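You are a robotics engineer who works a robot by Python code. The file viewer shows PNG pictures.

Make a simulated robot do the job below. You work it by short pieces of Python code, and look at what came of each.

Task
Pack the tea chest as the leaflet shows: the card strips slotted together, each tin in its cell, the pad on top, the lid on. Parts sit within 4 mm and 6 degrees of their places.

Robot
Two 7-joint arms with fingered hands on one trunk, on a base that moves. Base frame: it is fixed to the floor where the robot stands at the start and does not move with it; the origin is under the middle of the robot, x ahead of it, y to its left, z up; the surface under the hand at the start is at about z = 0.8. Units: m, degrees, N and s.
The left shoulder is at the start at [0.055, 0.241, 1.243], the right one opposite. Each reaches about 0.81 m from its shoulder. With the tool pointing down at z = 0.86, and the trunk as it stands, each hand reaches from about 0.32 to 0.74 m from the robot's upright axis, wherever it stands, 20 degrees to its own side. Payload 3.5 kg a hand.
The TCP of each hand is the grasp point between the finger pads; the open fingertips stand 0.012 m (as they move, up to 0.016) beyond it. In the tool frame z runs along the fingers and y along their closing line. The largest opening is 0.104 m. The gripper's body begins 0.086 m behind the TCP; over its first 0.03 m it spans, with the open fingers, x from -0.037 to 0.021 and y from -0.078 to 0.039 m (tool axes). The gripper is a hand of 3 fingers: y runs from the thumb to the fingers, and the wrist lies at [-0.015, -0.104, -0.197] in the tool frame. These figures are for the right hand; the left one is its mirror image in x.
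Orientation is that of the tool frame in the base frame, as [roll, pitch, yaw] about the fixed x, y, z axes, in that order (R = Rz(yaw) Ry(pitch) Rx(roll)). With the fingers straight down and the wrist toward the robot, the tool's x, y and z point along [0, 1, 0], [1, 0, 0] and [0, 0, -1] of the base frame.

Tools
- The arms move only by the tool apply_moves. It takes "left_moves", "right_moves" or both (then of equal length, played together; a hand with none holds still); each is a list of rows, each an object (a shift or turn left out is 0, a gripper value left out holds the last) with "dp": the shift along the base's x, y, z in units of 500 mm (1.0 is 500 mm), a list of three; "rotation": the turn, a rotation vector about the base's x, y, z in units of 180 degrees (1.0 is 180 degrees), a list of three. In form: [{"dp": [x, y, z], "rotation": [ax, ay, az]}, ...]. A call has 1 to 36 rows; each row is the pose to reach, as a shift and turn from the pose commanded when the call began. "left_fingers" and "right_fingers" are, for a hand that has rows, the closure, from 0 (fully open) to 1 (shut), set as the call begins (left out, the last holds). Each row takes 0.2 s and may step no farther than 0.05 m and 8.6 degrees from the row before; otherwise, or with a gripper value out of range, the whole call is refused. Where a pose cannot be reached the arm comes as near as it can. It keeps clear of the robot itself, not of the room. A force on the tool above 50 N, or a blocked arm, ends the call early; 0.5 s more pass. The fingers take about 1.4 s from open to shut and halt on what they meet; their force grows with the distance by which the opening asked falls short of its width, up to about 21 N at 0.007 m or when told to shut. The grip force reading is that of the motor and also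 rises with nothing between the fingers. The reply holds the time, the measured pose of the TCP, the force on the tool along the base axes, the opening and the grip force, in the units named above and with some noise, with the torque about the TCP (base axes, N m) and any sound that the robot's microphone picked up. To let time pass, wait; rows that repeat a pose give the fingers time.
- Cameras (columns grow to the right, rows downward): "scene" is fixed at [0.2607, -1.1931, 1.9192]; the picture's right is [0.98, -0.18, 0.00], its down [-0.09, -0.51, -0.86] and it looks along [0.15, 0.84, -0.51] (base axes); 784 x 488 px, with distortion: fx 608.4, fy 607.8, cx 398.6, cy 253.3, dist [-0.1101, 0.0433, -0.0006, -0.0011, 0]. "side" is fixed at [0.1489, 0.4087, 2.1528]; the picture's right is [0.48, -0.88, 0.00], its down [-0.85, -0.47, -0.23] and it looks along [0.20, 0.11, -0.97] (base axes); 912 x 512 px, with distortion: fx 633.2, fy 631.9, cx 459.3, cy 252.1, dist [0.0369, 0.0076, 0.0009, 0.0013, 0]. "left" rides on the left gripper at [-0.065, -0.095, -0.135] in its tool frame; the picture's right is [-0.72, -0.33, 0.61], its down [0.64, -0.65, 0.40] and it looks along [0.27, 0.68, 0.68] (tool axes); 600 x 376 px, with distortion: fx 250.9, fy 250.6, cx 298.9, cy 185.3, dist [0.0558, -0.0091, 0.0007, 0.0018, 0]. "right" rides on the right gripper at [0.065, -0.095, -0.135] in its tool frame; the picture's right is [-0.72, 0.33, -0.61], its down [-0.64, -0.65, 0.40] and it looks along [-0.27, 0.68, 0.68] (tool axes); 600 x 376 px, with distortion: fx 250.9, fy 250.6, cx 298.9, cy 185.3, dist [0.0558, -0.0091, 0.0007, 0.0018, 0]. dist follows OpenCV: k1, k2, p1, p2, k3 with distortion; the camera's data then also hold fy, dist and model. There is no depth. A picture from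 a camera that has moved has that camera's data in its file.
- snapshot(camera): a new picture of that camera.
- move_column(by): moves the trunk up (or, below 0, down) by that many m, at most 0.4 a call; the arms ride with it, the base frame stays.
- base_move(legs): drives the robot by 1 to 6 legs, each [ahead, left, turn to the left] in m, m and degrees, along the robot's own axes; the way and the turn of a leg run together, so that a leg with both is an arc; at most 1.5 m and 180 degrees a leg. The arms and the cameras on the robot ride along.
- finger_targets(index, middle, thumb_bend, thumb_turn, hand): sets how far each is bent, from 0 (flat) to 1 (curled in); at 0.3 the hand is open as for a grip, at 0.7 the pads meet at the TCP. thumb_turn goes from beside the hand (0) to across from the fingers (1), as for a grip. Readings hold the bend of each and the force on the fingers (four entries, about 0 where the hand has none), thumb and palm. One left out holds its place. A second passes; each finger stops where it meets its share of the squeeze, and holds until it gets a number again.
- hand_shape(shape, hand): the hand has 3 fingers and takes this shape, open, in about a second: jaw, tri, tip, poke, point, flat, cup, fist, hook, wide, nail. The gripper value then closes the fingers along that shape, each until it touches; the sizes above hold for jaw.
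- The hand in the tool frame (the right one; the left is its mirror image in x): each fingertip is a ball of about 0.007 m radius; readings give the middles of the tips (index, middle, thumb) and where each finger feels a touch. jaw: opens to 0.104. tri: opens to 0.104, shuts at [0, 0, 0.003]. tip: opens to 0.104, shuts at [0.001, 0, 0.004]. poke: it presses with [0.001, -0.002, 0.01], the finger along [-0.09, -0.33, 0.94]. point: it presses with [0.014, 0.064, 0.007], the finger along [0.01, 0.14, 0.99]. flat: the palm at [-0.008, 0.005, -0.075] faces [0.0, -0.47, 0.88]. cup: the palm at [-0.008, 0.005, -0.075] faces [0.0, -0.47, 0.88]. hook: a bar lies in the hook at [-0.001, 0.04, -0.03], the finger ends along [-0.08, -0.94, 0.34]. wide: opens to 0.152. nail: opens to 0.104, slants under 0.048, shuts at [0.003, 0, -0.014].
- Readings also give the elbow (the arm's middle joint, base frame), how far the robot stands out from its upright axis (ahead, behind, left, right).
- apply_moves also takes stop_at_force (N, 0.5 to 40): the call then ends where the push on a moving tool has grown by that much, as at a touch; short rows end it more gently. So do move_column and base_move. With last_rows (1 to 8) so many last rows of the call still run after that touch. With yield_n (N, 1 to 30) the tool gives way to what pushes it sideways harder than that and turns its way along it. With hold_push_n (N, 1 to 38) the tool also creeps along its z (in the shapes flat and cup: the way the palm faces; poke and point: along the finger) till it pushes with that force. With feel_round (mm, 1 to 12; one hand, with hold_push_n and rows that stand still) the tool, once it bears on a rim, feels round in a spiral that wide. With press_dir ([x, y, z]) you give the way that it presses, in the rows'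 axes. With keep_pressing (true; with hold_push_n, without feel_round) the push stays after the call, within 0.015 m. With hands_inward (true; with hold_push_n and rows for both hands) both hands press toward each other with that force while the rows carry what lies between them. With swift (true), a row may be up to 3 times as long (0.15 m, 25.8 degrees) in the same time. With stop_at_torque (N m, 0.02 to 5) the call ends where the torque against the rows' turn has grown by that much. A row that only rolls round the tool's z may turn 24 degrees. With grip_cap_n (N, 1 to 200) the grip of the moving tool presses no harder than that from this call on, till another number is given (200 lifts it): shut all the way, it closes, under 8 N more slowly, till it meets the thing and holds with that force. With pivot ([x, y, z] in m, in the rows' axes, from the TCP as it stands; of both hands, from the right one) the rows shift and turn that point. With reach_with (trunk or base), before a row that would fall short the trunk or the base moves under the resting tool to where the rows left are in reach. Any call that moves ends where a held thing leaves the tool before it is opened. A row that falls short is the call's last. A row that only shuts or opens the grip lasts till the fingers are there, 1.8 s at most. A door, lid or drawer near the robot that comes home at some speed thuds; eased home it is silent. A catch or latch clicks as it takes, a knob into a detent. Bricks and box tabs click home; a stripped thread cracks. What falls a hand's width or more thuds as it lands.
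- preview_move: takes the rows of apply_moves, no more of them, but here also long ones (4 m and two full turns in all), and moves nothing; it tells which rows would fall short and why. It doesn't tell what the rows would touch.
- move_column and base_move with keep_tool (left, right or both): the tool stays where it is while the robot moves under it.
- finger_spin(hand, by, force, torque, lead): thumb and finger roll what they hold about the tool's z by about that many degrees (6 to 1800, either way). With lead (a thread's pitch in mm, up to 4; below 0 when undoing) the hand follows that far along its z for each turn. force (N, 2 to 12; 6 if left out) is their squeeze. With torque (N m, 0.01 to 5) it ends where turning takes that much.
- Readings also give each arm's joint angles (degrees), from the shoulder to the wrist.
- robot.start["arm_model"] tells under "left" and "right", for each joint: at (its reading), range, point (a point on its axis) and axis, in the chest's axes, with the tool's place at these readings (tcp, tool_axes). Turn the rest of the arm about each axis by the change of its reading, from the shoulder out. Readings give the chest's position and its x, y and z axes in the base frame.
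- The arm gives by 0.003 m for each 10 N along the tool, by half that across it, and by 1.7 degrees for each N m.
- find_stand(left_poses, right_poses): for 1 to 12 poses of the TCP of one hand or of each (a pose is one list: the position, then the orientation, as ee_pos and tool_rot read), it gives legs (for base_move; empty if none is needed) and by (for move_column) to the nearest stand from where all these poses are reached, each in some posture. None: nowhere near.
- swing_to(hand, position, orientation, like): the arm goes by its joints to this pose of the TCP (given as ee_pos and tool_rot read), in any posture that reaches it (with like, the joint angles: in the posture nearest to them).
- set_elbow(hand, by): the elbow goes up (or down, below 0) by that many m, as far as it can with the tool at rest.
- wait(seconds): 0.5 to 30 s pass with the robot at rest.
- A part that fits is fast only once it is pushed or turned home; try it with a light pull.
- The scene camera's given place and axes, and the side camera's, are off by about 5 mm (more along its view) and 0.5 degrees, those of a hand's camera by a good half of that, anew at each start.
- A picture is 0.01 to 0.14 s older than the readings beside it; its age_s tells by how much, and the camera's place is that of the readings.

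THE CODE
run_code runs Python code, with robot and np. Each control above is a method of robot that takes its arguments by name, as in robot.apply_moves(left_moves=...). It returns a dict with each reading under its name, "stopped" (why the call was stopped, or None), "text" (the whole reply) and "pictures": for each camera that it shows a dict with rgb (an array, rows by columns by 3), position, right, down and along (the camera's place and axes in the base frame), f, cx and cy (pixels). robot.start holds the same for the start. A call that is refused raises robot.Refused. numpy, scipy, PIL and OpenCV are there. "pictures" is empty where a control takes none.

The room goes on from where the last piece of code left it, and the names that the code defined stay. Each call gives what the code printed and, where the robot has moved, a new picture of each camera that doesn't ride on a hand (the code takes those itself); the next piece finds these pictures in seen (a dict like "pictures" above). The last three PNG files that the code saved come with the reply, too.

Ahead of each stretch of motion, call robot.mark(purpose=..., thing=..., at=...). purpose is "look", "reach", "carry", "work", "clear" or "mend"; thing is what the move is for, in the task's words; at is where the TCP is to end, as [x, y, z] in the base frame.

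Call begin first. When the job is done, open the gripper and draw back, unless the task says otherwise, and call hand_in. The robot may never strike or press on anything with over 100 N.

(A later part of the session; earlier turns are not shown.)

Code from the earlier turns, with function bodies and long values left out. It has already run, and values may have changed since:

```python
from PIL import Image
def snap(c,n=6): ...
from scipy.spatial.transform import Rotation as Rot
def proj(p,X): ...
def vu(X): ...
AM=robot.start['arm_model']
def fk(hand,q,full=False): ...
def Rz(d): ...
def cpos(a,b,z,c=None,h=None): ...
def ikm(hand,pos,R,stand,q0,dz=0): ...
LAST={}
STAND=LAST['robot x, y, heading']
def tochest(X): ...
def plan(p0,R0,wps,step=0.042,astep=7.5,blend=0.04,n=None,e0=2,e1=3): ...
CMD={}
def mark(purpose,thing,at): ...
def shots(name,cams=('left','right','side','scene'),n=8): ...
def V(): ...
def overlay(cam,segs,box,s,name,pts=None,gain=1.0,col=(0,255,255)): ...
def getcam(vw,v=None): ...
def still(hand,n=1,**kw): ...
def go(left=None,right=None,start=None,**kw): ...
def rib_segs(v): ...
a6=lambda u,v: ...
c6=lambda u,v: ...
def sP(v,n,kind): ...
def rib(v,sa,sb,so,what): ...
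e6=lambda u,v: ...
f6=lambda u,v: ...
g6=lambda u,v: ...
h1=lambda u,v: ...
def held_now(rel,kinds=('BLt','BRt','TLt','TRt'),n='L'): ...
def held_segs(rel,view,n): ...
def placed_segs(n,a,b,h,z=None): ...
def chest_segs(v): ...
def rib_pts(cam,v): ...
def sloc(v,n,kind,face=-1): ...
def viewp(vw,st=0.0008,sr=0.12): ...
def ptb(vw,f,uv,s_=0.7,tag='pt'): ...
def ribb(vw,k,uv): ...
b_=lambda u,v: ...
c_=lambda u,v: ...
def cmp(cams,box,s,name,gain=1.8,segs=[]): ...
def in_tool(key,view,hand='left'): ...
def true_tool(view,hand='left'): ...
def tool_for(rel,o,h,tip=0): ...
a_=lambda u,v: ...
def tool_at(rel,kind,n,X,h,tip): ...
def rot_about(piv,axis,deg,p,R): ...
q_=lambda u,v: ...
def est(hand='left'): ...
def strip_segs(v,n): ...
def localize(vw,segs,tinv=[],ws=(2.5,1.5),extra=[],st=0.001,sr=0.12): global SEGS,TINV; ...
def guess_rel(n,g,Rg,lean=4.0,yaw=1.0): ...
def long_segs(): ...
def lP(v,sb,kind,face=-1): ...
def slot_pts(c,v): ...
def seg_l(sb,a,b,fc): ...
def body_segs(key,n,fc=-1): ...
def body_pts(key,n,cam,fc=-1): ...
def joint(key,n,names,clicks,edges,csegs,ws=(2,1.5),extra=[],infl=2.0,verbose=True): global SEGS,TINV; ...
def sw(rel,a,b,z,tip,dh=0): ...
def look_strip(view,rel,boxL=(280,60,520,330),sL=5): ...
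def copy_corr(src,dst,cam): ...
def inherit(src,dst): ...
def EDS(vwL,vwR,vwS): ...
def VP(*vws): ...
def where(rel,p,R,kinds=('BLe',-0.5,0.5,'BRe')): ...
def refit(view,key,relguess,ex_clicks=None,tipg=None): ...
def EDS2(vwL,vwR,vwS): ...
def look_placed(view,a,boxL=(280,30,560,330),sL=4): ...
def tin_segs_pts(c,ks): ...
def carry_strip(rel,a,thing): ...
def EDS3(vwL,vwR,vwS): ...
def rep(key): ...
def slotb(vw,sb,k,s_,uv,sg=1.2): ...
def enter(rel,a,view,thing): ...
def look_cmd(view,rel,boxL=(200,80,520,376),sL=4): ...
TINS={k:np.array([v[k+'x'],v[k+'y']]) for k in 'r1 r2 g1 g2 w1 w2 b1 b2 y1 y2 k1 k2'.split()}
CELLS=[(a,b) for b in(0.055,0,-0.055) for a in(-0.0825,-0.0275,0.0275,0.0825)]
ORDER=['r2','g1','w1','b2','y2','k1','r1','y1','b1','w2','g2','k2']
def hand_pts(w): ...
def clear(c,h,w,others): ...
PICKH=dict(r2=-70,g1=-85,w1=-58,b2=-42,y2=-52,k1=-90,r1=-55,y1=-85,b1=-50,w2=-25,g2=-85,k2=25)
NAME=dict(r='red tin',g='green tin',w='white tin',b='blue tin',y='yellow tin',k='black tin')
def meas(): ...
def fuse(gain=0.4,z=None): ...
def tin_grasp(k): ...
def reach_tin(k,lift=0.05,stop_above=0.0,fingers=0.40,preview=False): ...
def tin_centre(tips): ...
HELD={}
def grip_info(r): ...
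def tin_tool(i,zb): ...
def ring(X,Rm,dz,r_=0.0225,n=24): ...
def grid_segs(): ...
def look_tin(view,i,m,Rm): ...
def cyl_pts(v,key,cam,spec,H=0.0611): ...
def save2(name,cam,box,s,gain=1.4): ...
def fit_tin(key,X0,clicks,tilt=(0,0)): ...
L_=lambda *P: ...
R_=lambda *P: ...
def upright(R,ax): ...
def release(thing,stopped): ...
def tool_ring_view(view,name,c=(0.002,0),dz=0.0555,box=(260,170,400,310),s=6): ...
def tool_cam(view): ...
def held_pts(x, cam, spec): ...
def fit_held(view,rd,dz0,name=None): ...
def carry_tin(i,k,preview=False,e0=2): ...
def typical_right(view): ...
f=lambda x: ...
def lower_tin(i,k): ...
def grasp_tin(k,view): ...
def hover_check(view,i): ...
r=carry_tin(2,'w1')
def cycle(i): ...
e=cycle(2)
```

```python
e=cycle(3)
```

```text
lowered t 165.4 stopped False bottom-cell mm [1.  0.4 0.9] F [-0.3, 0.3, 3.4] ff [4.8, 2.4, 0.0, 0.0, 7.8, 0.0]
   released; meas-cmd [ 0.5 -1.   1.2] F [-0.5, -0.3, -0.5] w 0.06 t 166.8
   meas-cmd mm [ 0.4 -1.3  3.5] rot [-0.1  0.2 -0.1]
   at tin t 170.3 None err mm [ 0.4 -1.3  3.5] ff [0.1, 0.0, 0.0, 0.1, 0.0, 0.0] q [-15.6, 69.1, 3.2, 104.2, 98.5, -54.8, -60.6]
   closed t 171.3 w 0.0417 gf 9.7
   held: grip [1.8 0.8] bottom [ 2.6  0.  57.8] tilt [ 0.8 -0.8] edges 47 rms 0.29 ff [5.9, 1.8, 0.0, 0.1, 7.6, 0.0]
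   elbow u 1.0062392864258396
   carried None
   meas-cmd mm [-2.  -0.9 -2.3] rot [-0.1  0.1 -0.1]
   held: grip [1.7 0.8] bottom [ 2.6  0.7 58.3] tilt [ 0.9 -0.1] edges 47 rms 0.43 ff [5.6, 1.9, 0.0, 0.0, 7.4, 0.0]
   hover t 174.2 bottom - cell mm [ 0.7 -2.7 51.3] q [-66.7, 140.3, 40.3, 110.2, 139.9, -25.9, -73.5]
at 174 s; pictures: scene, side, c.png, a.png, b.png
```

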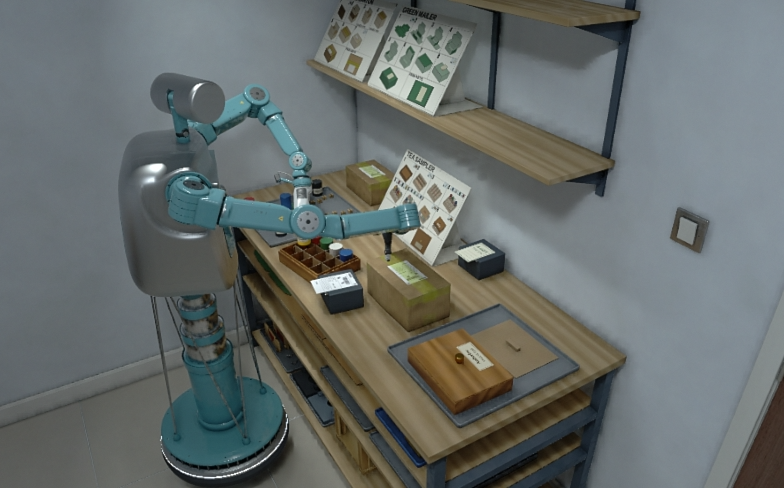

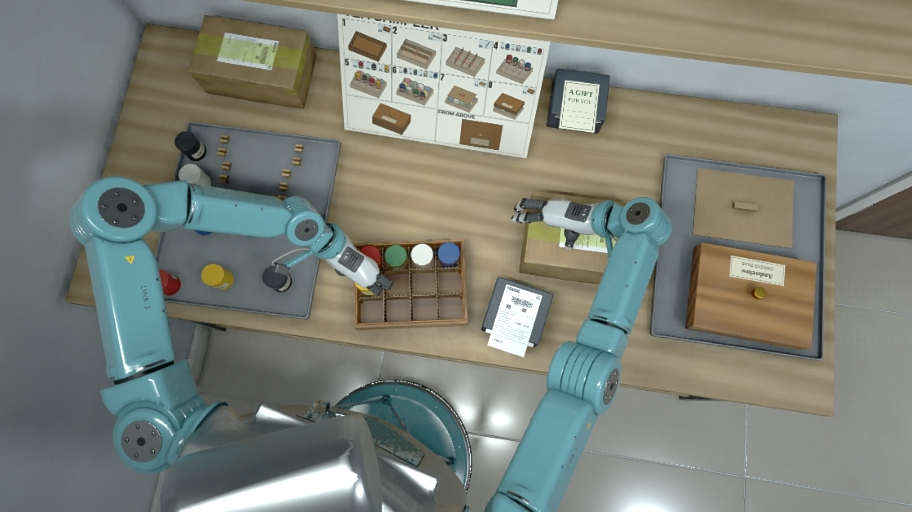

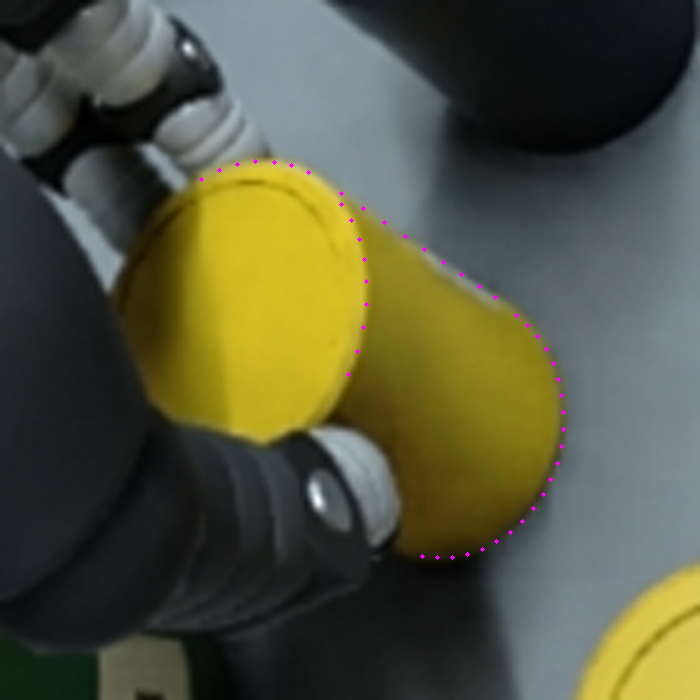

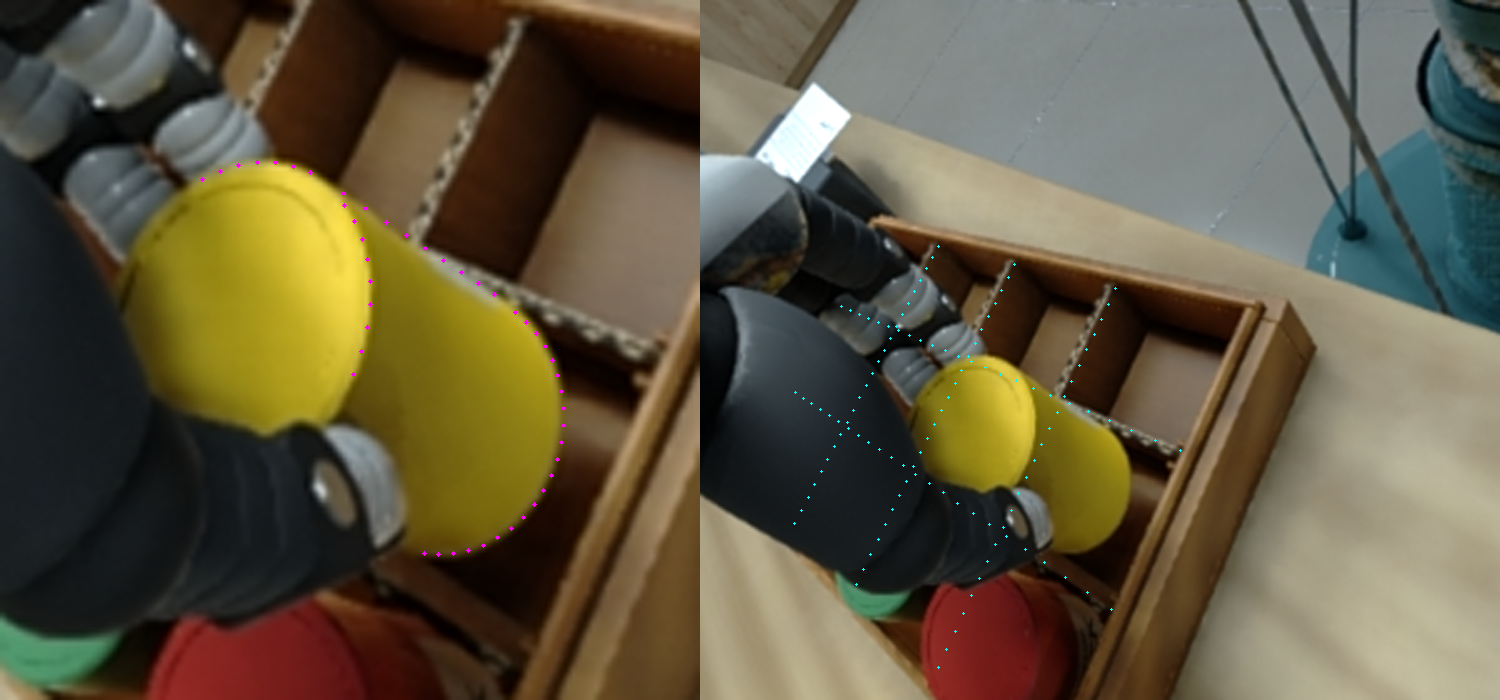

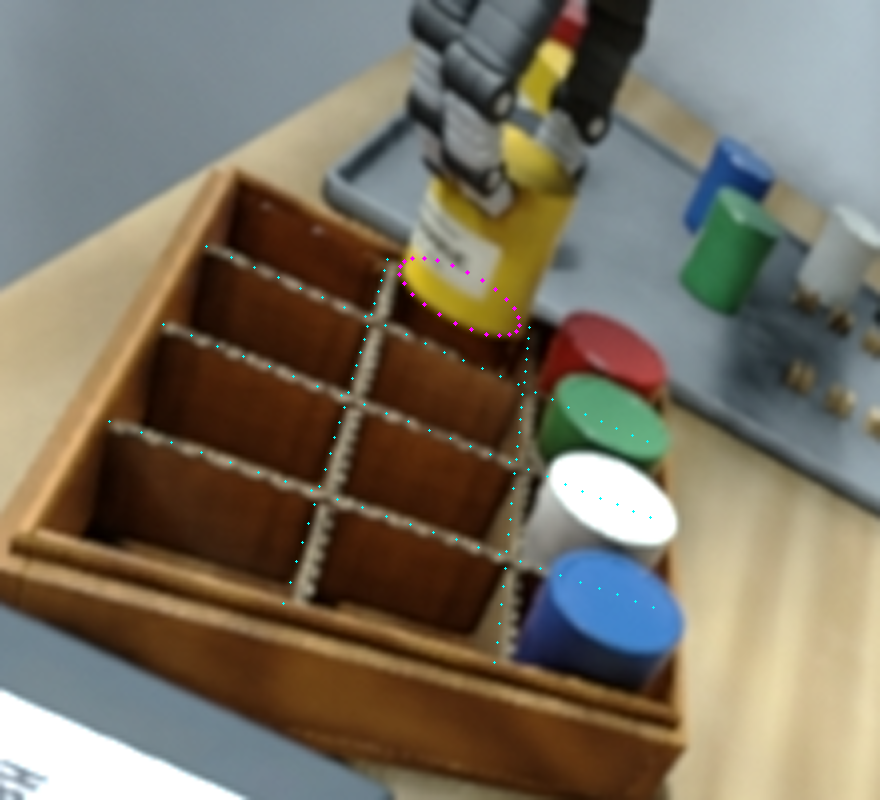

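```python
import inspect
print(AM['left']['range'])
print({k:LAST[k] for k in LAST if k.startswith('left_') or k.startswith('chest') or k.startswith('trunk')})
print(TINS)
s=snap('side',4); save2('a.png',s,(0,0,912,512),1.5,1.2)
s=snap('scene',4); save2('b.png',s,(0,0,784,488),1.5,1.2)
```

```text
[[-66.0, 170.0], [-23.0, 147.0], [-147.0, 147.0], [2.0, 144.0], [-164.0, 164.0], [-115.0, 115.0], [-172.0, 172.0]]
{'left_ee_pos': [0.2586, 0.6889, 0.9205], 'left_tool_rot': [180.0, 0.1, 0.1], 'left_ft_force': [0.5, 0.6, -1.0], 'left_torque': [0.04, 0.03, 0.02], 'left_grip_width': 0.0392, 'left_finger_force': 8.6, 'left_shape': 'jaw', 'left_bend': [0.55, 0.54, 0.56, 1.0], 'left_finger forces': [5.6, 1.9, 0.0, 0.0, 7.4, 0.0], 'left_fingertips': [[-0.0054, 0.0271, 0.004], [0.0116, 0.0284, 0.003], [0.0009, -0.027, 0.0028]], 'left_joint angles': [-66.7, 140.3, 40.3, 110.2, 139.9, -25.9, -73.5], 'left_elbow': [0.1362, 0.9553, 1.2968], 'trunk travel left (down, up)': [-0.34, 0.414], 'chest position': [-0.069, 0.5069, 1.246], 'chest axes': [[0.9874, 0.1245, -0.0978], [-0.1251, 0.9921, 0.0], [0.097, 0.0122, 0.9952]], 'left_mean force': [0.02, 0.18, 0.14], 'left_touch': [[-0.005, 0.0227, 0.0043], [0.009, 0.0216, 0.0022], [0.0003, -0.0215, 0.0027]]}
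{'r1': array([0.0581, 1.0732]), 'r2': array([0.3214, 0.8931]), 'g1': array([0.2514, 0.8709]), 'g2': array([0.2508, 0.9955]), 'w1': array([0.1353, 1.0737]), 'w2': array([0.2816, 1.1472]), 'b1': array([0.2052, 1.0835]), 'b2': array([0.4438, 0.9294]), 'y1': array([0.1225, 0.981 ]), 'y2': array([0.1961, 0.9394]), 'k1': array([0.1793, 0.8699]), 'k2': array([0.3388, 1.1978])}
at 174 s; pictures: a.png, b.png
```

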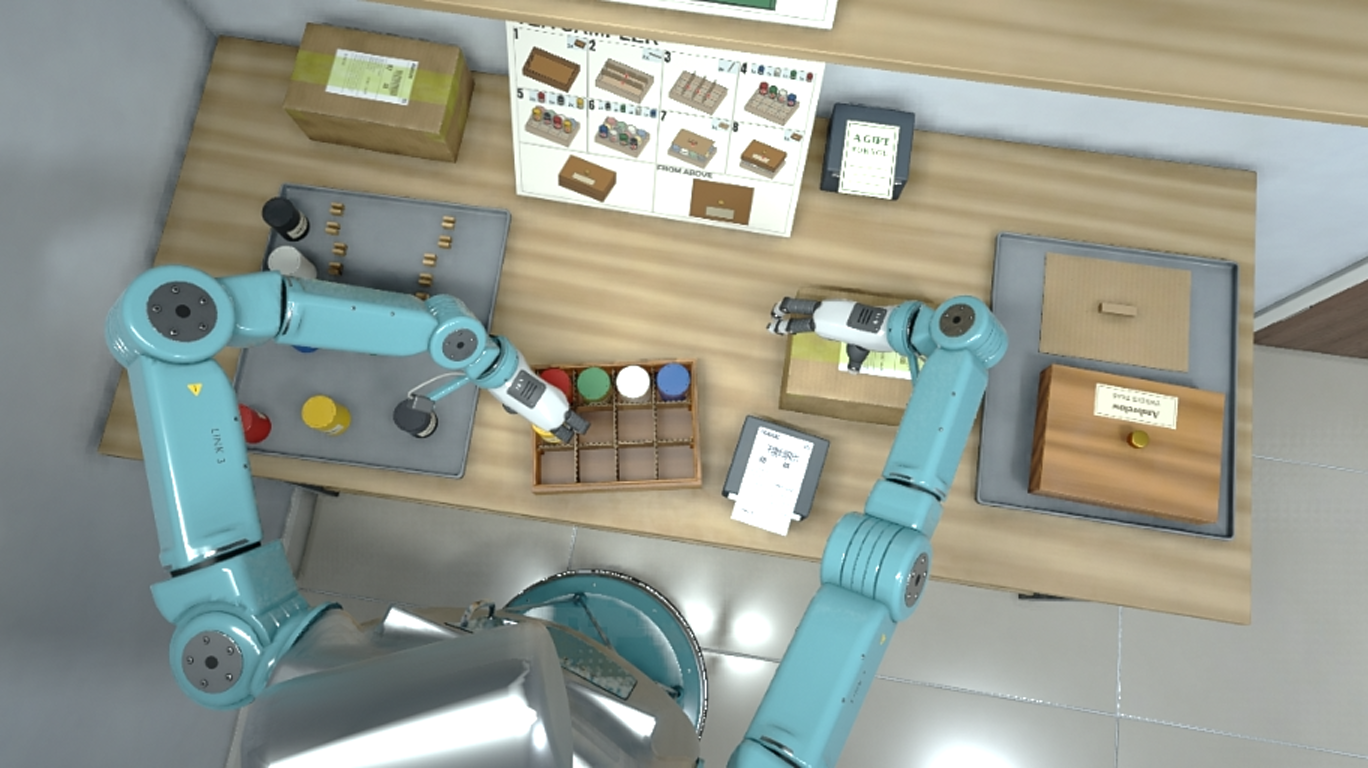

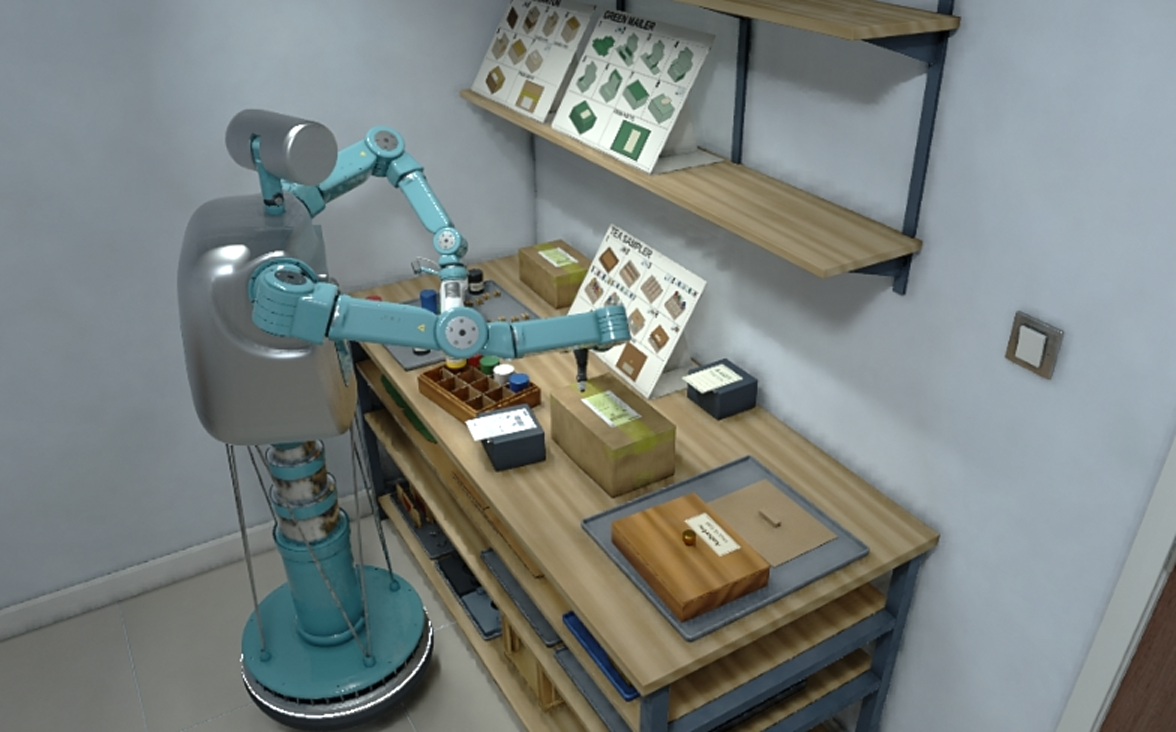

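```python
print(vu(np.array(LAST['left_elbow'])))
p,R=CMD['left']; bot,ax=HELD['bot'],HELD['ax']; a,b=CELLS[4]
tilt=np.degrees(np.arccos(-(R@ax)[2])); print(tilt); Ru=upright(R,ax) if tilt>1.5 else R
zb=(p+R@bot)[2]
w=[(cpos(a+0.0003,b,min(zb-0.004,0.8585))-Ru@bot,Ru),(cpos(a+0.0003,b,0.8117-0.0025)-Ru@bot,Ru)]
go(left=w,start={'left':(p,R)},pk=dict(step=0.006,astep=2.5,blend=0.002,e0=1,e1=1),preview=True)
for k in ORDER[5:]:
    g,Rg=tin_grasp(k)
    for q0 in ([50,35,-50,95,85,-80,-60],LAST['left_joint angles']):
        q,e,pts,mg=ikm('left',g,Rg,STAND,np.array(q0,float)); print(k,PICKH[k],q.round(0),round(e,1),'elb',vu(pts[3]).round(2) if hasattr(vu(pts[3]),'round') else vu(pts[3]),pts[3][2].round(2),round(mg))
```

```text
[0.4666 0.8447 1.2968]
0.860262739404599
10 rows left hand would fall short: row 6, 7, 8, 9, 10 (row 6: joint 1, 2 at its end (1 is at the shoulder); short by 0.003 m and 0.0 degrees; another posture of the arm reaches the last pose; with reach_with the robot looks for a place from which the rows are in reach)
left fingertips at the last pose, as now bent (base frame): [[0.256, 0.664, 0.864], [0.273, 0.663, 0.865], [0.262, 0.718, 0.865]]
k1 -90 [ 15.  71. -31. 106. 104. -68. -84.] 0.0 elb [0.3  0.99 1.14] 1.14 38
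k1 -90 [ -61.  115.   19.  106.  147.  -37. -111.] 0.0 elb [0.39 0.96 1.27] 1.27 5
r1 -55 [-37.  54.  42.  86. 102. -83. -94.] 0.0 elb [0.16 1.   1.11] 1.11 29
r1 -55 [-41.  56.  41.  86. 106. -80. -95.] 0.0 elb [0.16 1.   1.12] 1.12 25
y1 -85 [  -9.   91.  -24.   95.  133.  -58. -113.] 0.0 elb [0.29 1.02 1.23] 1.23 31
y1 -85 [ -41.   87.   12.   95.  127.  -61. -110.] 0.0 elb [0.28 1.02 1.22] 1.22 25
b1 -50 [  5.  66.  -2.  68. 106. -74. -86.] 0.0 elb [0.29 0.99 1.12] 1.12 41
b1 -50 [ -66.  102.   24.   71.  164.  -49. -110.] 5.8 elb [0.34 0.99 1.24] 1.24 0
w2 -25 [ 33.  53.  -0.  45.  81. -74. -73.] 0.0 elb [0.36 0.94 1.1 ] 1.1 28
w2 -25 [-66. 106.  27.  67. 164. -35. -86.] 39.7 elb [0.36 0.98 1.25] 1.25 0
g2 -85 [  34.   58.  -28.   67.  100.  -89. -101.] 0.0 elb [0.35 0.95 1.11] 1.11 26
g2 -85 [ -66.  119.   21.   76.  164.  -55. -126.] 21.1 elb [0.41 0.94 1.27] 1.27 0
k2 25 [ 37.  48.  -1.  48.  48. -53. -14.] 0.0 elb [0.37 0.91 1.08] 1.08 31
k2 25 [-66. 123.  10.  65. 164.  -5. -27.] 32.9 elb [0.42 0.93 1.27] 1.27 0
at 174 s; pictures: scene, side
```

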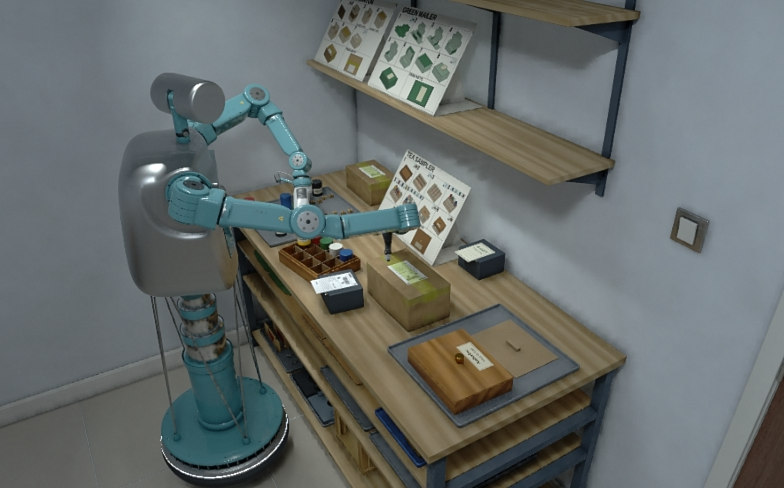

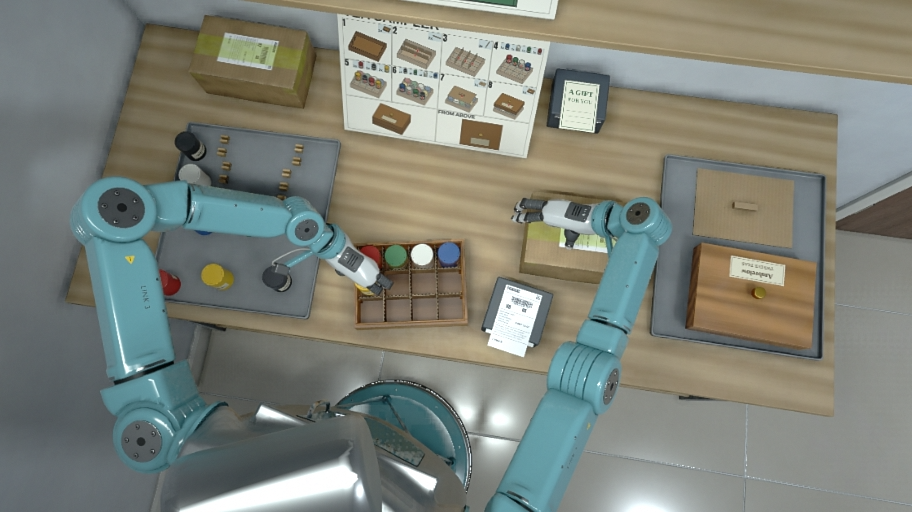

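```python
def fk6(hand,q):
    T,Rt=fk(hand,q); return T,Rt
def jac(hand,q):
    T,Rt=fk(hand,q); J=np.zeros((6,7))
    for i in range(7):
        d=q.copy(); d[i]+=0.01; T2,R2=fk(hand,d)
        J[:3,i]=(T2-T)/0.01; J[3:,i]=Rot.from_matrix(R2@Rt.T).as_rotvec()/0.01*0.3
    return J
def chest_tf():
    return np.array(LAST['chest position']),np.array(LAST['chest axes']).T
def selfmotion(hand,q,sgn,n=120,step=3):
    q=np.array(q,float); T0,R0=fk(hand,q); cp_,Ca=chest_tf(); out=[]; last=None
    for it in range(n):
        J=jac(hand,q); nv=np.linalg.svd(J)[2][-1]
        if last is None:
            e0=fk(hand,q,True)[2][3]; e1=fk(hand,q+nv*0.1,True)[2][3]
            if np.sign((Ca@(e1-e0))[2])!=sgn: nv=-nv
        elif nv@last<0: nv=-nv
        last=nv; q=q+nv*step
        for _ in range(2):
            T,Rt=fk(hand,q); q=q+np.linalg.pinv(jac(hand,q))@np.r_[T0-T,Rot.from_matrix(R0@Rt.T).as_rotvec()*0.3]
        e=Ca@fk(hand,q,True)[2][3]+cp_; out.append((q.copy(),e))
    return out
for q,e in selfmotion('left',LAST['left_joint angles'],-1,n=90)[::4]: print(q.round(0),vu(e).round(3))
print()
for q,e in selfmotion('left',LAST['left_joint angles'],1,n=40)[::4]: print(q.round(0),vu(e).round(3))
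```

```text
[-67. 140.  41. 110. 138. -27. -72.] [0.465 0.847 1.294]
[-71. 137.  47. 110. 130. -29. -66.] [0.463 0.858 1.28 ]
[-75. 134.  53. 110. 123. -33. -61.] [0.459 0.868 1.264]
[-80. 132.  59. 110. 117. -37. -57.] [0.455 0.877 1.246]
[-86. 130.  67. 110. 112. -41. -54.] [0.45  0.884 1.228]
[-92. 129.  75. 110. 108. -45. -52.] [0.445 0.89  1.209]
[-98. 128.  83. 110. 104. -49. -50.] [0.439 0.893 1.191]
[-105.  128.   91.  110.  101.  -53.  -49.] [0.433 0.896 1.172]
[-111.  128.  100.  110.   97.  -58.  -48.] [0.426 0.896 1.153]
[-118.  129.  108.  110.   94.  -62.  -48.] [0.419 0.895 1.134]
[-124.  131.  116.  110.   91.  -67.  -48.] [0.411 0.891 1.115]
[-130.  133.  124.  110.   88.  -72.  -48.] [0.402 0.885 1.094]
[-136.  136.  132.  110.   85.  -77.  -48.] [0.393 0.877 1.073]
[-141.  140.  140.  110.   81.  -83.  -49.] [0.382 0.864 1.052]
[-145.  145.  147.  110.   77.  -89.  -50.] [0.371 0.849 1.032]
[-149.  150.  154.  110.   73.  -95.  -51.] [0.359 0.829 1.013]
[-152.  156.  160.  110.   69. -102.  -54.] [0.348 0.806 0.997]
[-154.  162.  165.  110.   64. -108.  -57.] [0.336 0.781 0.983]
[-155.  168.  171.  110.   58. -114.  -60.] [0.326 0.753 0.974]
[-156.  174.  175.  110.   52. -119.  -64.] [0.318 0.725 0.969]
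[-156.  180.  180.  110.   46. -124.  -69.] [0.31  0.698 0.967]
[-156.  186.  184.  110.   39. -128.  -75.] [0.304 0.671 0.969]
[-155.  191.  188.  110.   31. -131.  -80.] [0.3   0.647 0.973]

[-66. 141.  39. 110. 142. -25. -75.] [0.466 0.842 1.3  ]
[-64. 143.  35. 110. 150. -23. -82.] [0.468 0.832 1.312]
[-62. 146.  32. 110. 159. -22. -89.] [0.469 0.822 1.321]
[-60. 148.  29. 110. 167. -21. -96.] [0.47  0.812 1.33 ]
[ -59.  150.   26.  110.  176.  -21. -104.] [0.47  0.802 1.337]
[ -58.  153.   24.  110.  184.  -21. -111.] [0.47  0.792 1.344]
[ -56.  155.   21.  110.  193.  -21. -119.] [0.47  0.782 1.351]
[ -55.  157.   19.  110.  202.  -22. -126.] [0.469 0.77  1.357]
[ -54.  160.   16.  110.  210.  -24. -133.] [0.468 0.758 1.363]
[ -54.  163.   14.  110.  219.  -26. -140.] [0.467 0.743 1.369]
at 174 s; pictures: none, as the robot has not moved
```

```python
p,R=CMD['left']; bot,ax=HELD['bot'],HELD['ax']; a,b=CELLS[4]; zb=(p+R@bot)[2]
for dh in(-16,-10,-6,6,10):
    Ru=Rz(dh)@R
    w=[(cpos(a+0.0003,b,min(zb-0.004,0.8585))-Ru@bot,Ru),(cpos(a+0.0003,b,0.8117-0.0025)-Ru@bot,Ru)]
    print(dh,end=' '); go(left=w,start={'left':(p,R)},pk=dict(step=0.006,astep=2.5,blend=0.002,e0=1,e1=1),preview=True)
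def simarm(hand,q,poses,wts=None,sub=6):
    q=np.array(q,float); cp_,Ca=chest_tf(); rg=np.array(AM[hand]['range']); out=[]
    Wm=np.diag(wts if wts is not None else np.ones(7))
    for P,Rr in poses:
        pl=Ca.T@(P-cp_); Rl=Ca.T@Rr
        for _ in range(sub):
            T,Rt=fk(hand,q); e=np.r_[pl-T,Rot.from_matrix(Rl@Rt.T).as_rotvec()*0.3]
            J=jac(hand,q)@Wm; d=Wm@np.linalg.pinv(J)@e
            d*=min(1,4/np.abs(d).max()) if np.abs(d).max()>0 else 1
            q=np.clip(q+d,rg[:,0],rg[:,1])
        out.append((q.copy(),Ca@fk(hand,q,True)[2][3]+cp_,np.linalg.norm(e)))
    return out
g,Rg=tin_grasp('y2'); ph,Rh=tin_tool(4,0.8655)
w=[(np.r_[g[:2],0.905],None),(np.r_[g[:2],0.955],None),(np.r_[ph[:2],0.960],Rh),(ph,Rh)]
for q,e,er in simarm('left',[-15.6,69,3,104,98,-55,-61],plan(g,Rg,w,blend=0.03))[::2]: print(q.round(0),vu(e).round(3),round(er,4))
```

```text
-16 16 rows left hand would fall short: row 8, 9, 10, 11, 12, 13, 14, 15, 16 (row 8: joint 1, 2 at its end (1 is at the shoulder); short by 0.004 m and 0.0 degrees; another posture of the arm reaches the last pose; with reach_with the robot looks for a place from which the rows are in reach)
left fingertips at the last pose, as now bent (base frame): [[0.249, 0.668, 0.864], [0.265, 0.662, 0.865], [0.27, 0.718, 0.865]]
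-10 13 rows left hand would fall short: row 7, 8, 9, 10, 11, 12, 13 (row 7: joint 1, 2 at its end (1 is at the shoulder); short by 0.005 m and 0.0 degrees; another posture of the arm reaches the last pose; with reach_with the robot looks for a place from which the rows are in reach)
left fingertips at the last pose, as now bent (base frame): [[0.251, 0.666, 0.864], [0.268, 0.662, 0.865], [0.267, 0.718, 0.865]]
-6 12 rows left hand would fall short: row 7, 8, 9, 10, 11, 12 (row 7: joint 1, 2 at its end (1 is at the shoulder); short by 0.006 m and 0.0 degrees; another posture of the arm reaches the last pose; with reach_with the robot looks for a place from which the rows are in reach)
left fingertips at the last pose, as now bent (base frame): [[0.253, 0.665, 0.864], [0.27, 0.662, 0.865], [0.265, 0.718, 0.865]]
6 12 rows left hand would fall short: row 10, 11, 12 (row 10: joint 1, 2, 5 at its end (1 is at the shoulder); short by 0.008 m and 0.0 degrees; another posture of the arm reaches the last pose; with reach_with the robot looks for a place from which the rows are in reach)
left fingertips at the last pose, as now bent (base frame): [[0.259, 0.663, 0.864], [0.276, 0.664, 0.865], [0.259, 0.718, 0.865]]
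10 13 rows left hand would fall short: row 11, 12, 13 (row 11: joint 1, 2, 5 at its end (1 is at the shoulder); short by 0.006 m and 0.0 degrees; another posture of the arm reaches the last pose; with reach_with the robot looks for a place from which the rows are in reach)
left fingertips at the last pose, as now bent (base frame): [[0.261, 0.663, 0.864], [0.277, 0.665, 0.865], [0.257, 0.717, 0.865]]
[-19.  70.   7. 106. 100. -55. -60.] [0.245 1.008 1.143] 0.0
[-27.  73.  25. 113. 102. -62. -52.] [0.241 1.016 1.165] 0.0
[-21.  96.   4. 117. 117. -43. -58.] [0.301 1.01  1.259] 0.0209
[-48. 118.  26. 119. 132. -30. -66.] [0.386 0.949 1.312] 0.0
[-58. 132.  38. 115. 137. -29. -68.] [0.439 0.885 1.319] 0.0
[-65. 139.  42. 111. 138. -28. -71.] [0.461 0.853 1.302] 0.0
at 174 s; pictures: scene, side
```

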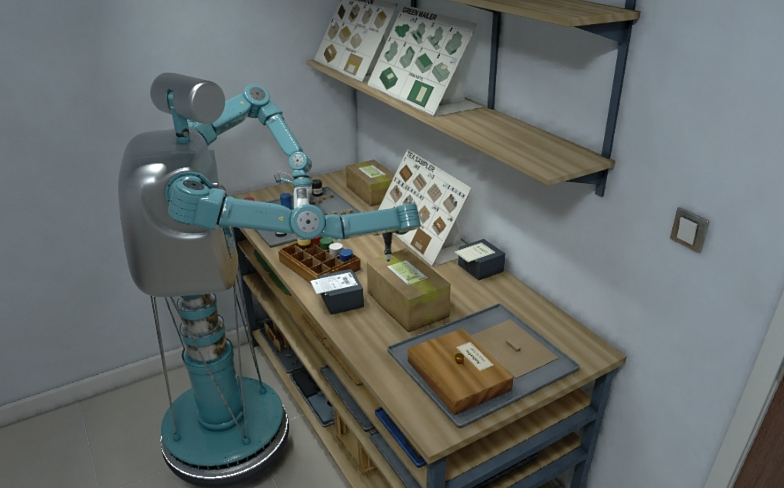

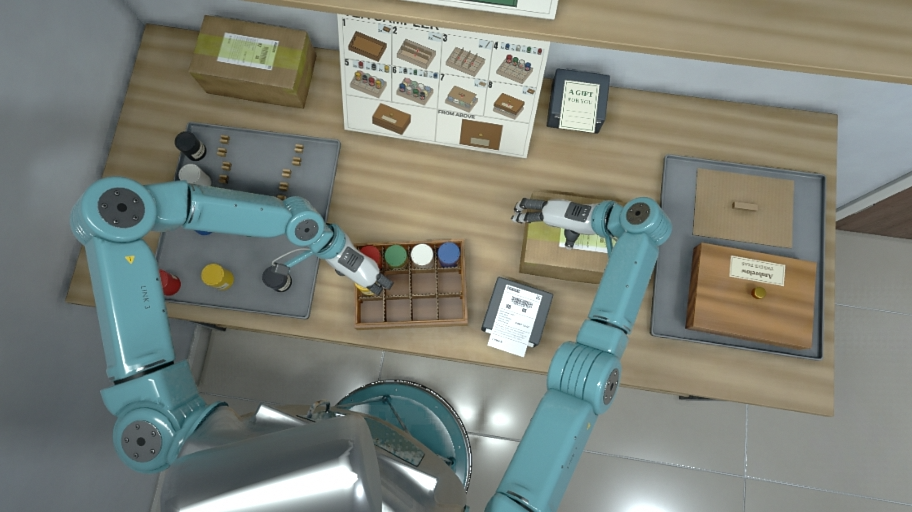

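```python
import io,contextlib
def prev(**k):
    s=io.StringIO()
    with contextlib.redirect_stdout(s): go(preview=True,**k)
    return s.getvalue().split('\n')[0]
for dh in(14,18,22,26,30):
    Ru=Rz(dh)@R
    w=[(cpos(a+0.0003,b,min(zb-0.004,0.8585))-Ru@bot,Ru),(cpos(a+0.0003,b,0.8117-0.0025)-Ru@bot,Ru)]
    print(dh,prev(left=w,start={'left':(p,R)},pk=dict(step=0.006,astep=2.5,blend=0.002,e0=1,e1=1)))
# lean options
for nm,Rl in(('x+',Rot.from_rotvec([3,0,0],degrees=True)),('x-',Rot.from_rotvec([-3,0,0],degrees=True)),('y+',Rot.from_rotvec([0,3,0],degrees=True)),('y-',Rot.from_rotvec([0,-3,0],degrees=True))):
    Ru=Rl.as_matrix()@Rz(10)@R
    w=[(cpos(a+0.0003,b,min(zb-0.004,0.8585))-Ru@bot,Ru),(cpos(a+0.0003,b,0.8117-0.0025)-Ru@bot,Ru)]
    print(nm,prev(left=w,start={'left':(p,R)},pk=dict(step=0.006,astep=2.5,blend=0.002,e0=1,e1=1)))
g,Rg=tin_grasp('k1')
q,e,pts,mg=ikm('left',np.r_[g[:2],0.93],Rg,STAND,np.array([50,35,-50,95,85,-80,-60.]))
for qq,e in selfmotion('left',q,-1,n=50)[::4]: print(qq.round(0),vu(e).round(3))
```

```text
14 15 rows left hand would fall short: row 13, 14, 15 (row 13: joint 1, 2, 5 at its end (1 is at the shoulder); short by 0.003 m and 0.0 degrees; another posture of the arm reaches the last pose; with reach_with the robot looks for a place from which the rows are in reach)
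18 16 rows left hand would fall short: row 15, 16 (row 15: joint 1, 2, 5 at its end (1 is at the shoulder); short by 0.006 m and 0.0 degrees; another posture of the arm reaches the last pose; with reach_with the robot looks for a place from which the rows are in reach)
22 18 rows left hand would fall short: row 18 (row 18: joint 1, 2 at its end (1 is at the shoulder); short by 0.005 m and 0.0 degrees; another posture of the arm reaches the last pose; with reach_with the robot looks for a place from which the rows are in reach)
26 20 rows left hand would fall short: row 20 (row 20: joint 1, 2 at its end (1 is at the shoulder); short by 0.005 m and 0.0 degrees; another posture of the arm reaches the last pose; with reach_with the robot looks for a place from which the rows are in reach)
30 21 rows left hand would fall short: row 21 (row 21: joint 1, 2, 5 at its end (1 is at the shoulder); short by 0.004 m and 0.0 degrees; another posture of the arm reaches the last pose; with reach_with the robot looks for a place from which the rows are in reach)
x+ 13 rows left hand would fall short: row 11, 12, 13 (row 11: joint 1, 2 at its end (1 is at the shoulder); short by 0.007 m and 0.0 degrees; another posture of the arm reaches the last pose; with reach_with the robot looks for a place from which the rows are in reach)
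x- 13 rows left hand would fall short: row 9, 10, 11, 12, 13 (row 9: joint 1, 5 at its end (1 is at the shoulder); short by 0.006 m and 0.0 degrees; another posture of the arm reaches the last pose; with reach_with the robot looks for a place from which the rows are in reach)
y+ 13 rows left hand would fall short: row 10, 11, 12, 13 (row 10: joint 1, 2, 5 at its end (1 is at the shoulder); short by 0.004 m and 0.0 degrees; another posture of the arm reaches the last pose; with reach_with the robot looks for a place from which the rows are in reach)
y- 13 rows left hand would fall short: row 11, 12, 13 (row 11: joint 1, 2, 5 at its end (1 is at the shoulder); short by 0.004 m and 0.0 degrees; another posture of the arm reaches the last pose; with reach_with the robot looks for a place from which the rows are in reach)
[  8.  71. -12. 113. 105. -78. -76.] [0.289 0.996 1.143]
[  5.  65.  -5. 113. 101. -85. -75.] [0.283 0.986 1.116]
[  5.  59.   0. 113.  97. -92. -73.] [0.278 0.972 1.088]
[  5.  52.   5. 113.  92. -99. -73.] [0.275 0.953 1.06 ]
[   7.   45.    9.  113.   88. -106.  -73.] [0.274 0.93  1.034]
[   9.   38.   13.  113.   83. -114.  -73.] [0.275 0.904 1.012]
[  11.   31.   17.  113.   78. -121.  -75.] [0.279 0.876 0.995]
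[  13.   25.   21.  113.   73. -128.  -77.] [0.284 0.846 0.981]
[  16.   19.   25.  113.   67. -135.  -80.] [0.291 0.817 0.972]
[  19.   14.   28.  113.   60. -140.  -84.] [0.299 0.79  0.968]
[  21.    9.   32.  113.   52. -145.  -89.] [0.307 0.765 0.967]
[  24.    6.   35.  113.   44. -149.  -95.] [0.315 0.744 0.968]
[  26.    2.   38.  113.   36. -151. -102.] [0.322 0.726 0.971]
at 174 s; pictures: scene, side
```

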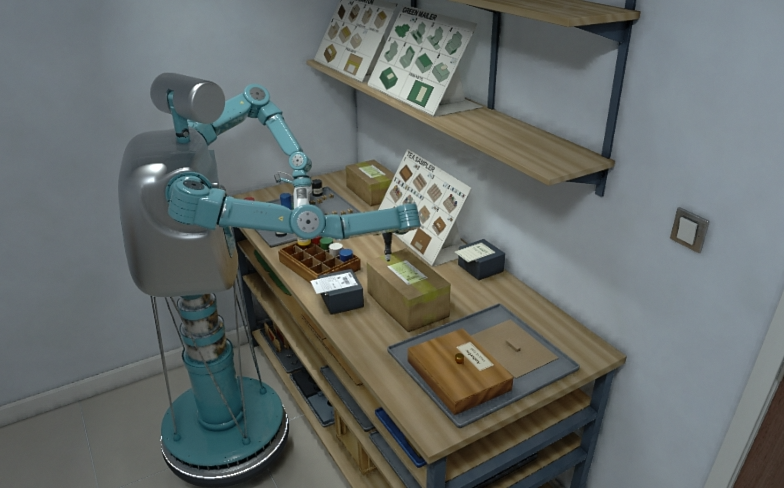

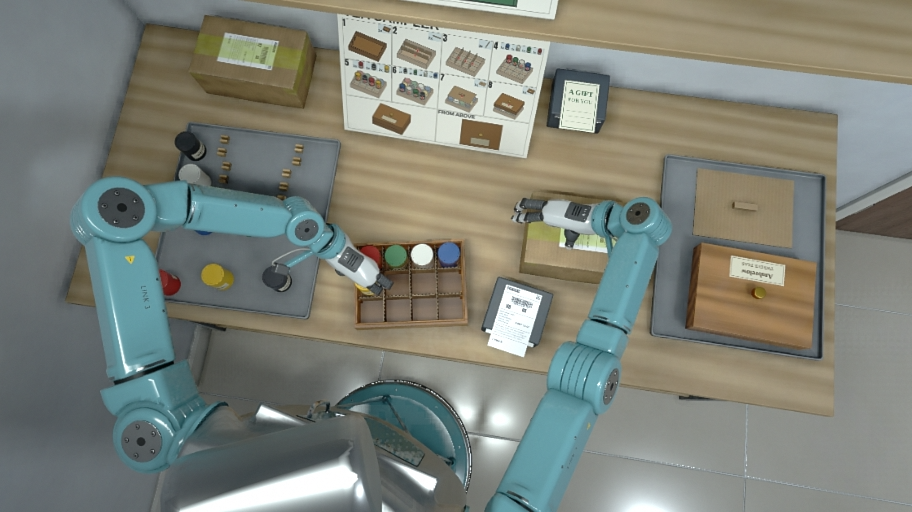

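```python
def simarm(hand,q,poses,dz=0,sub=5):
    q=np.array(q,float); cp_,Ca=chest_tf(); cp_=cp_+[0,0,dz]; rg=np.array(AM[hand]['range']); out=[]
    for P,Rr in poses:
        pl=Ca.T@(P-cp_); Rl=Ca.T@Rr
        for _ in range(sub*3):
            T,Rt=fk(hand,q); e=np.r_[pl-T,Rot.from_matrix(Rl@Rt.T).as_rotvec()*0.3]
            if np.linalg.norm(e)<2e-4: break
            J=jac(hand,q); d=np.linalg.pinv(J)@e
            d*=min(1,4/np.abs(d).max())
            q=np.clip(q+d,rg[:,0],rg[:,1])
        out.append((q.copy(),Ca@fk(hand,q,True)[2][3]+cp_,np.linalg.norm(e)))
    return out
def simseq(q0,dz,i0=5,ztop=0.955,verbose=True):
    g,Rg=tin_grasp(ORDER[i0]); p,R=np.r_[g[:2],0.93],Rg; q=q0; rg=np.array(AM['left']['range'])
    for i in range(i0,12):
        k=ORDER[i]; g,Rg=tin_grasp(k)
        w=[(np.r_[p[:2],max(p[2],0.918)],None),(np.r_[g[:2],0.92],Rg),(g,Rg)]
        o1=simarm('left',q,plan(p,R,w,blend=0.03),dz); q=o1[-1][0]
        ph,Rh=tin_tool(i,0.8655); pe,_=tin_tool(i,0.8117)
        w=[(np.r_[g[:2],0.905],None),(np.r_[g[:2],ztop],None),(np.r_[ph[:2],ztop+0.005],Rh),(pe,Rh)]
        o2=simarm('left',q,plan(g,Rg,w,blend=0.03),dz); qq=q; q=o2[-1][0]; p,R=pe,Rh
        o=o1+o2; Q=np.array([x[0] for x in o]); mg=np.minimum(Q-rg[:,0],rg[:,1]-Q).min(0)
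        print(' ',k,'pick',qq.round(0),'place',q.round(0),'maxq2',Q[:,1].max().round(0),'mg',mg.min().round(0),mg.argmin()+1,'u',max(vu(x[1])[1] for x in o).round(2),'err',round(max(x[2] for x in o),4))
g,Rg=tin_grasp('k1')
for dz in(0,0.05,0.09):
    q,e,pts,mg=ikm('left',np.r_[g[:2],0.93],Rg,STAND,np.array([40,45,-50,105,85,-85,-70.]),dz=dz); print(dz,q.round(0)); simseq(q,dz)
```

```text
0 [ 11.  75. -18. 113. 108. -74. -77.]
  k1 pick [ 11.  67. -23. 105. 100. -73. -83.] place [ 45.  27. -49.  91.  80. -86. -68.] maxq2 74.0 mg 22.0 6 u 1.0 err 0.0002
  r1 pick [  33.  101.  -82.   85.  164.  -50. -127.] place [ 52.  19. -56.  81.  81. -82. -67.] maxq2 114.0 mg 0.0 5 u 1.02 err 0.0018
  y1 pick [   7.   90.  -39.   94.  131.  -60. -112.] place [ 55.   8. -54.  68.  77. -82. -70.] maxq2 104.0 mg 22.0 5 u 1.02 err 0.0002
  b1 pick [  9.  71. -13.  67. 114. -69. -88.] place [-66. 147.  33. 116. 139.  -9. -73.] maxq2 147.0 mg 0.0 1 u 1.02 err 0.0429
  w2 pick [-66. 110.  39.  52. 164. -44. -94.] place [-66. 147.  42. 105. 145. -25. -85.] maxq2 147.0 mg 0.0 1 u 0.99 err 0.1664
  g2 pick [ -66.  122.   27.   67.  164.  -61. -128.] place [-66. 147.  48. 100. 142. -26. -78.] maxq2 147.0 mg 0.0 1 u 0.96 err 0.1801
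  k2 pick [-66. 121.  25.  53. 164. -13. -34.] place [-66. 147.  53.  95. 139. -28. -73.] maxq2 147.0 mg 0.0 1 u 0.95 err 0.2422
0.05 [  5.  63. -12. 108.  97. -79. -80.]
  k1 pick [  7.  56. -18.  98.  91. -77. -88.] place [ 39.  23. -45.  84.  74. -85. -76.] maxq2 64.0 mg 22.0 6 u 0.98 err 0.0001
  r1 pick [ -35.   58.   28.   78.  109.  -73. -102.] place [-66. 147.  44.  87. 158. -31. -99.] maxq2 147.0 mg 0.0 1 u 1.02 err 0.2407
  y1 pick [ -66.  108.   12.   87.  162.  -46. -137.] place [-66. 147.  48.  83. 156. -31. -94.] maxq2 147.0 mg 0.0 1 u 0.99 err 0.2963
  b1 pick [ -66.  107.   31.   64.  164.  -48. -120.] place [-66. 147.  33. 112. 144.  -6. -81.] maxq2 147.0 mg 0.0 1 u 1.01 err 0.28
  w2 pick [ -66.  110.   43.   53.  164.  -40. -100.] place [-66. 147.  40. 102. 150. -20. -93.] maxq2 147.0 mg 0.0 1 u 0.98 err 0.2503
  g2 pick [ -66.  123.   29.   64.  164.  -58. -132.] place [-66. 147.  44.  98. 148. -22. -87.] maxq2 147.0 mg 0.0 1 u 0.94 err 0.2328
  k2 pick [-66. 118.  33.  54. 164.  -9. -39.] place [-66. 147.  49.  93. 144. -23. -80.] maxq2 147.0 mg 0.0 1 u 0.95 err 0.2889
0.09 [  6.  60. -16. 103.  94. -77. -84.]
  k1 pick [  8.  52. -21.  91.  89. -75. -93.] place [ 38.  20. -45.  76.  72. -82. -82.] maxq2 60.0 mg 25.0 6 u 0.97 err 0.0001
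  r1 pick [ -29.   60.   15.   70.  113.  -68. -109.] place [ 45.  13. -52.  66.  74. -77. -81.] maxq2 82.0 mg 16.0 1 u 1.02 err 0.0002
  y1 pick [  -1.   68.  -22.   80.  111.  -68. -112.] place [ 50.   2. -53.  50.  73. -75. -85.] maxq2 87.0 mg 25.0 2 u 1.02 err 0.0001
  b1 pick [  19.   56.  -16.   47.  104.  -71. -100.] place [ 23.  36. -46. 102.  69. -68. -60.] maxq2 72.0 mg 27.0 2 u 1.0 err 0.0002
  w2 pick [ 52.  46. -20.   8.  92. -67. -97.] place [ 34.  25. -53.  89.  72. -76. -72.] maxq2 63.0 mg 6.0 4 u 0.97 err 0.0229
  g2 pick [  38.   48.  -33.   45.   95.  -85. -116.] place [ 40.  16. -56.  79.  71. -74. -71.] maxq2 58.0 mg 26.0 6 u 0.95 err 0.0002
  k2 pick [ 53.  41. -16.  12.  68. -35. -39.] place [ 170.   86.    8.    2.  105.  -80. -172.] maxq2 86.0 mg 0.0 1 u 1.03 err 1.5617
at 174 s; pictures: none, as the robot has not moved
```

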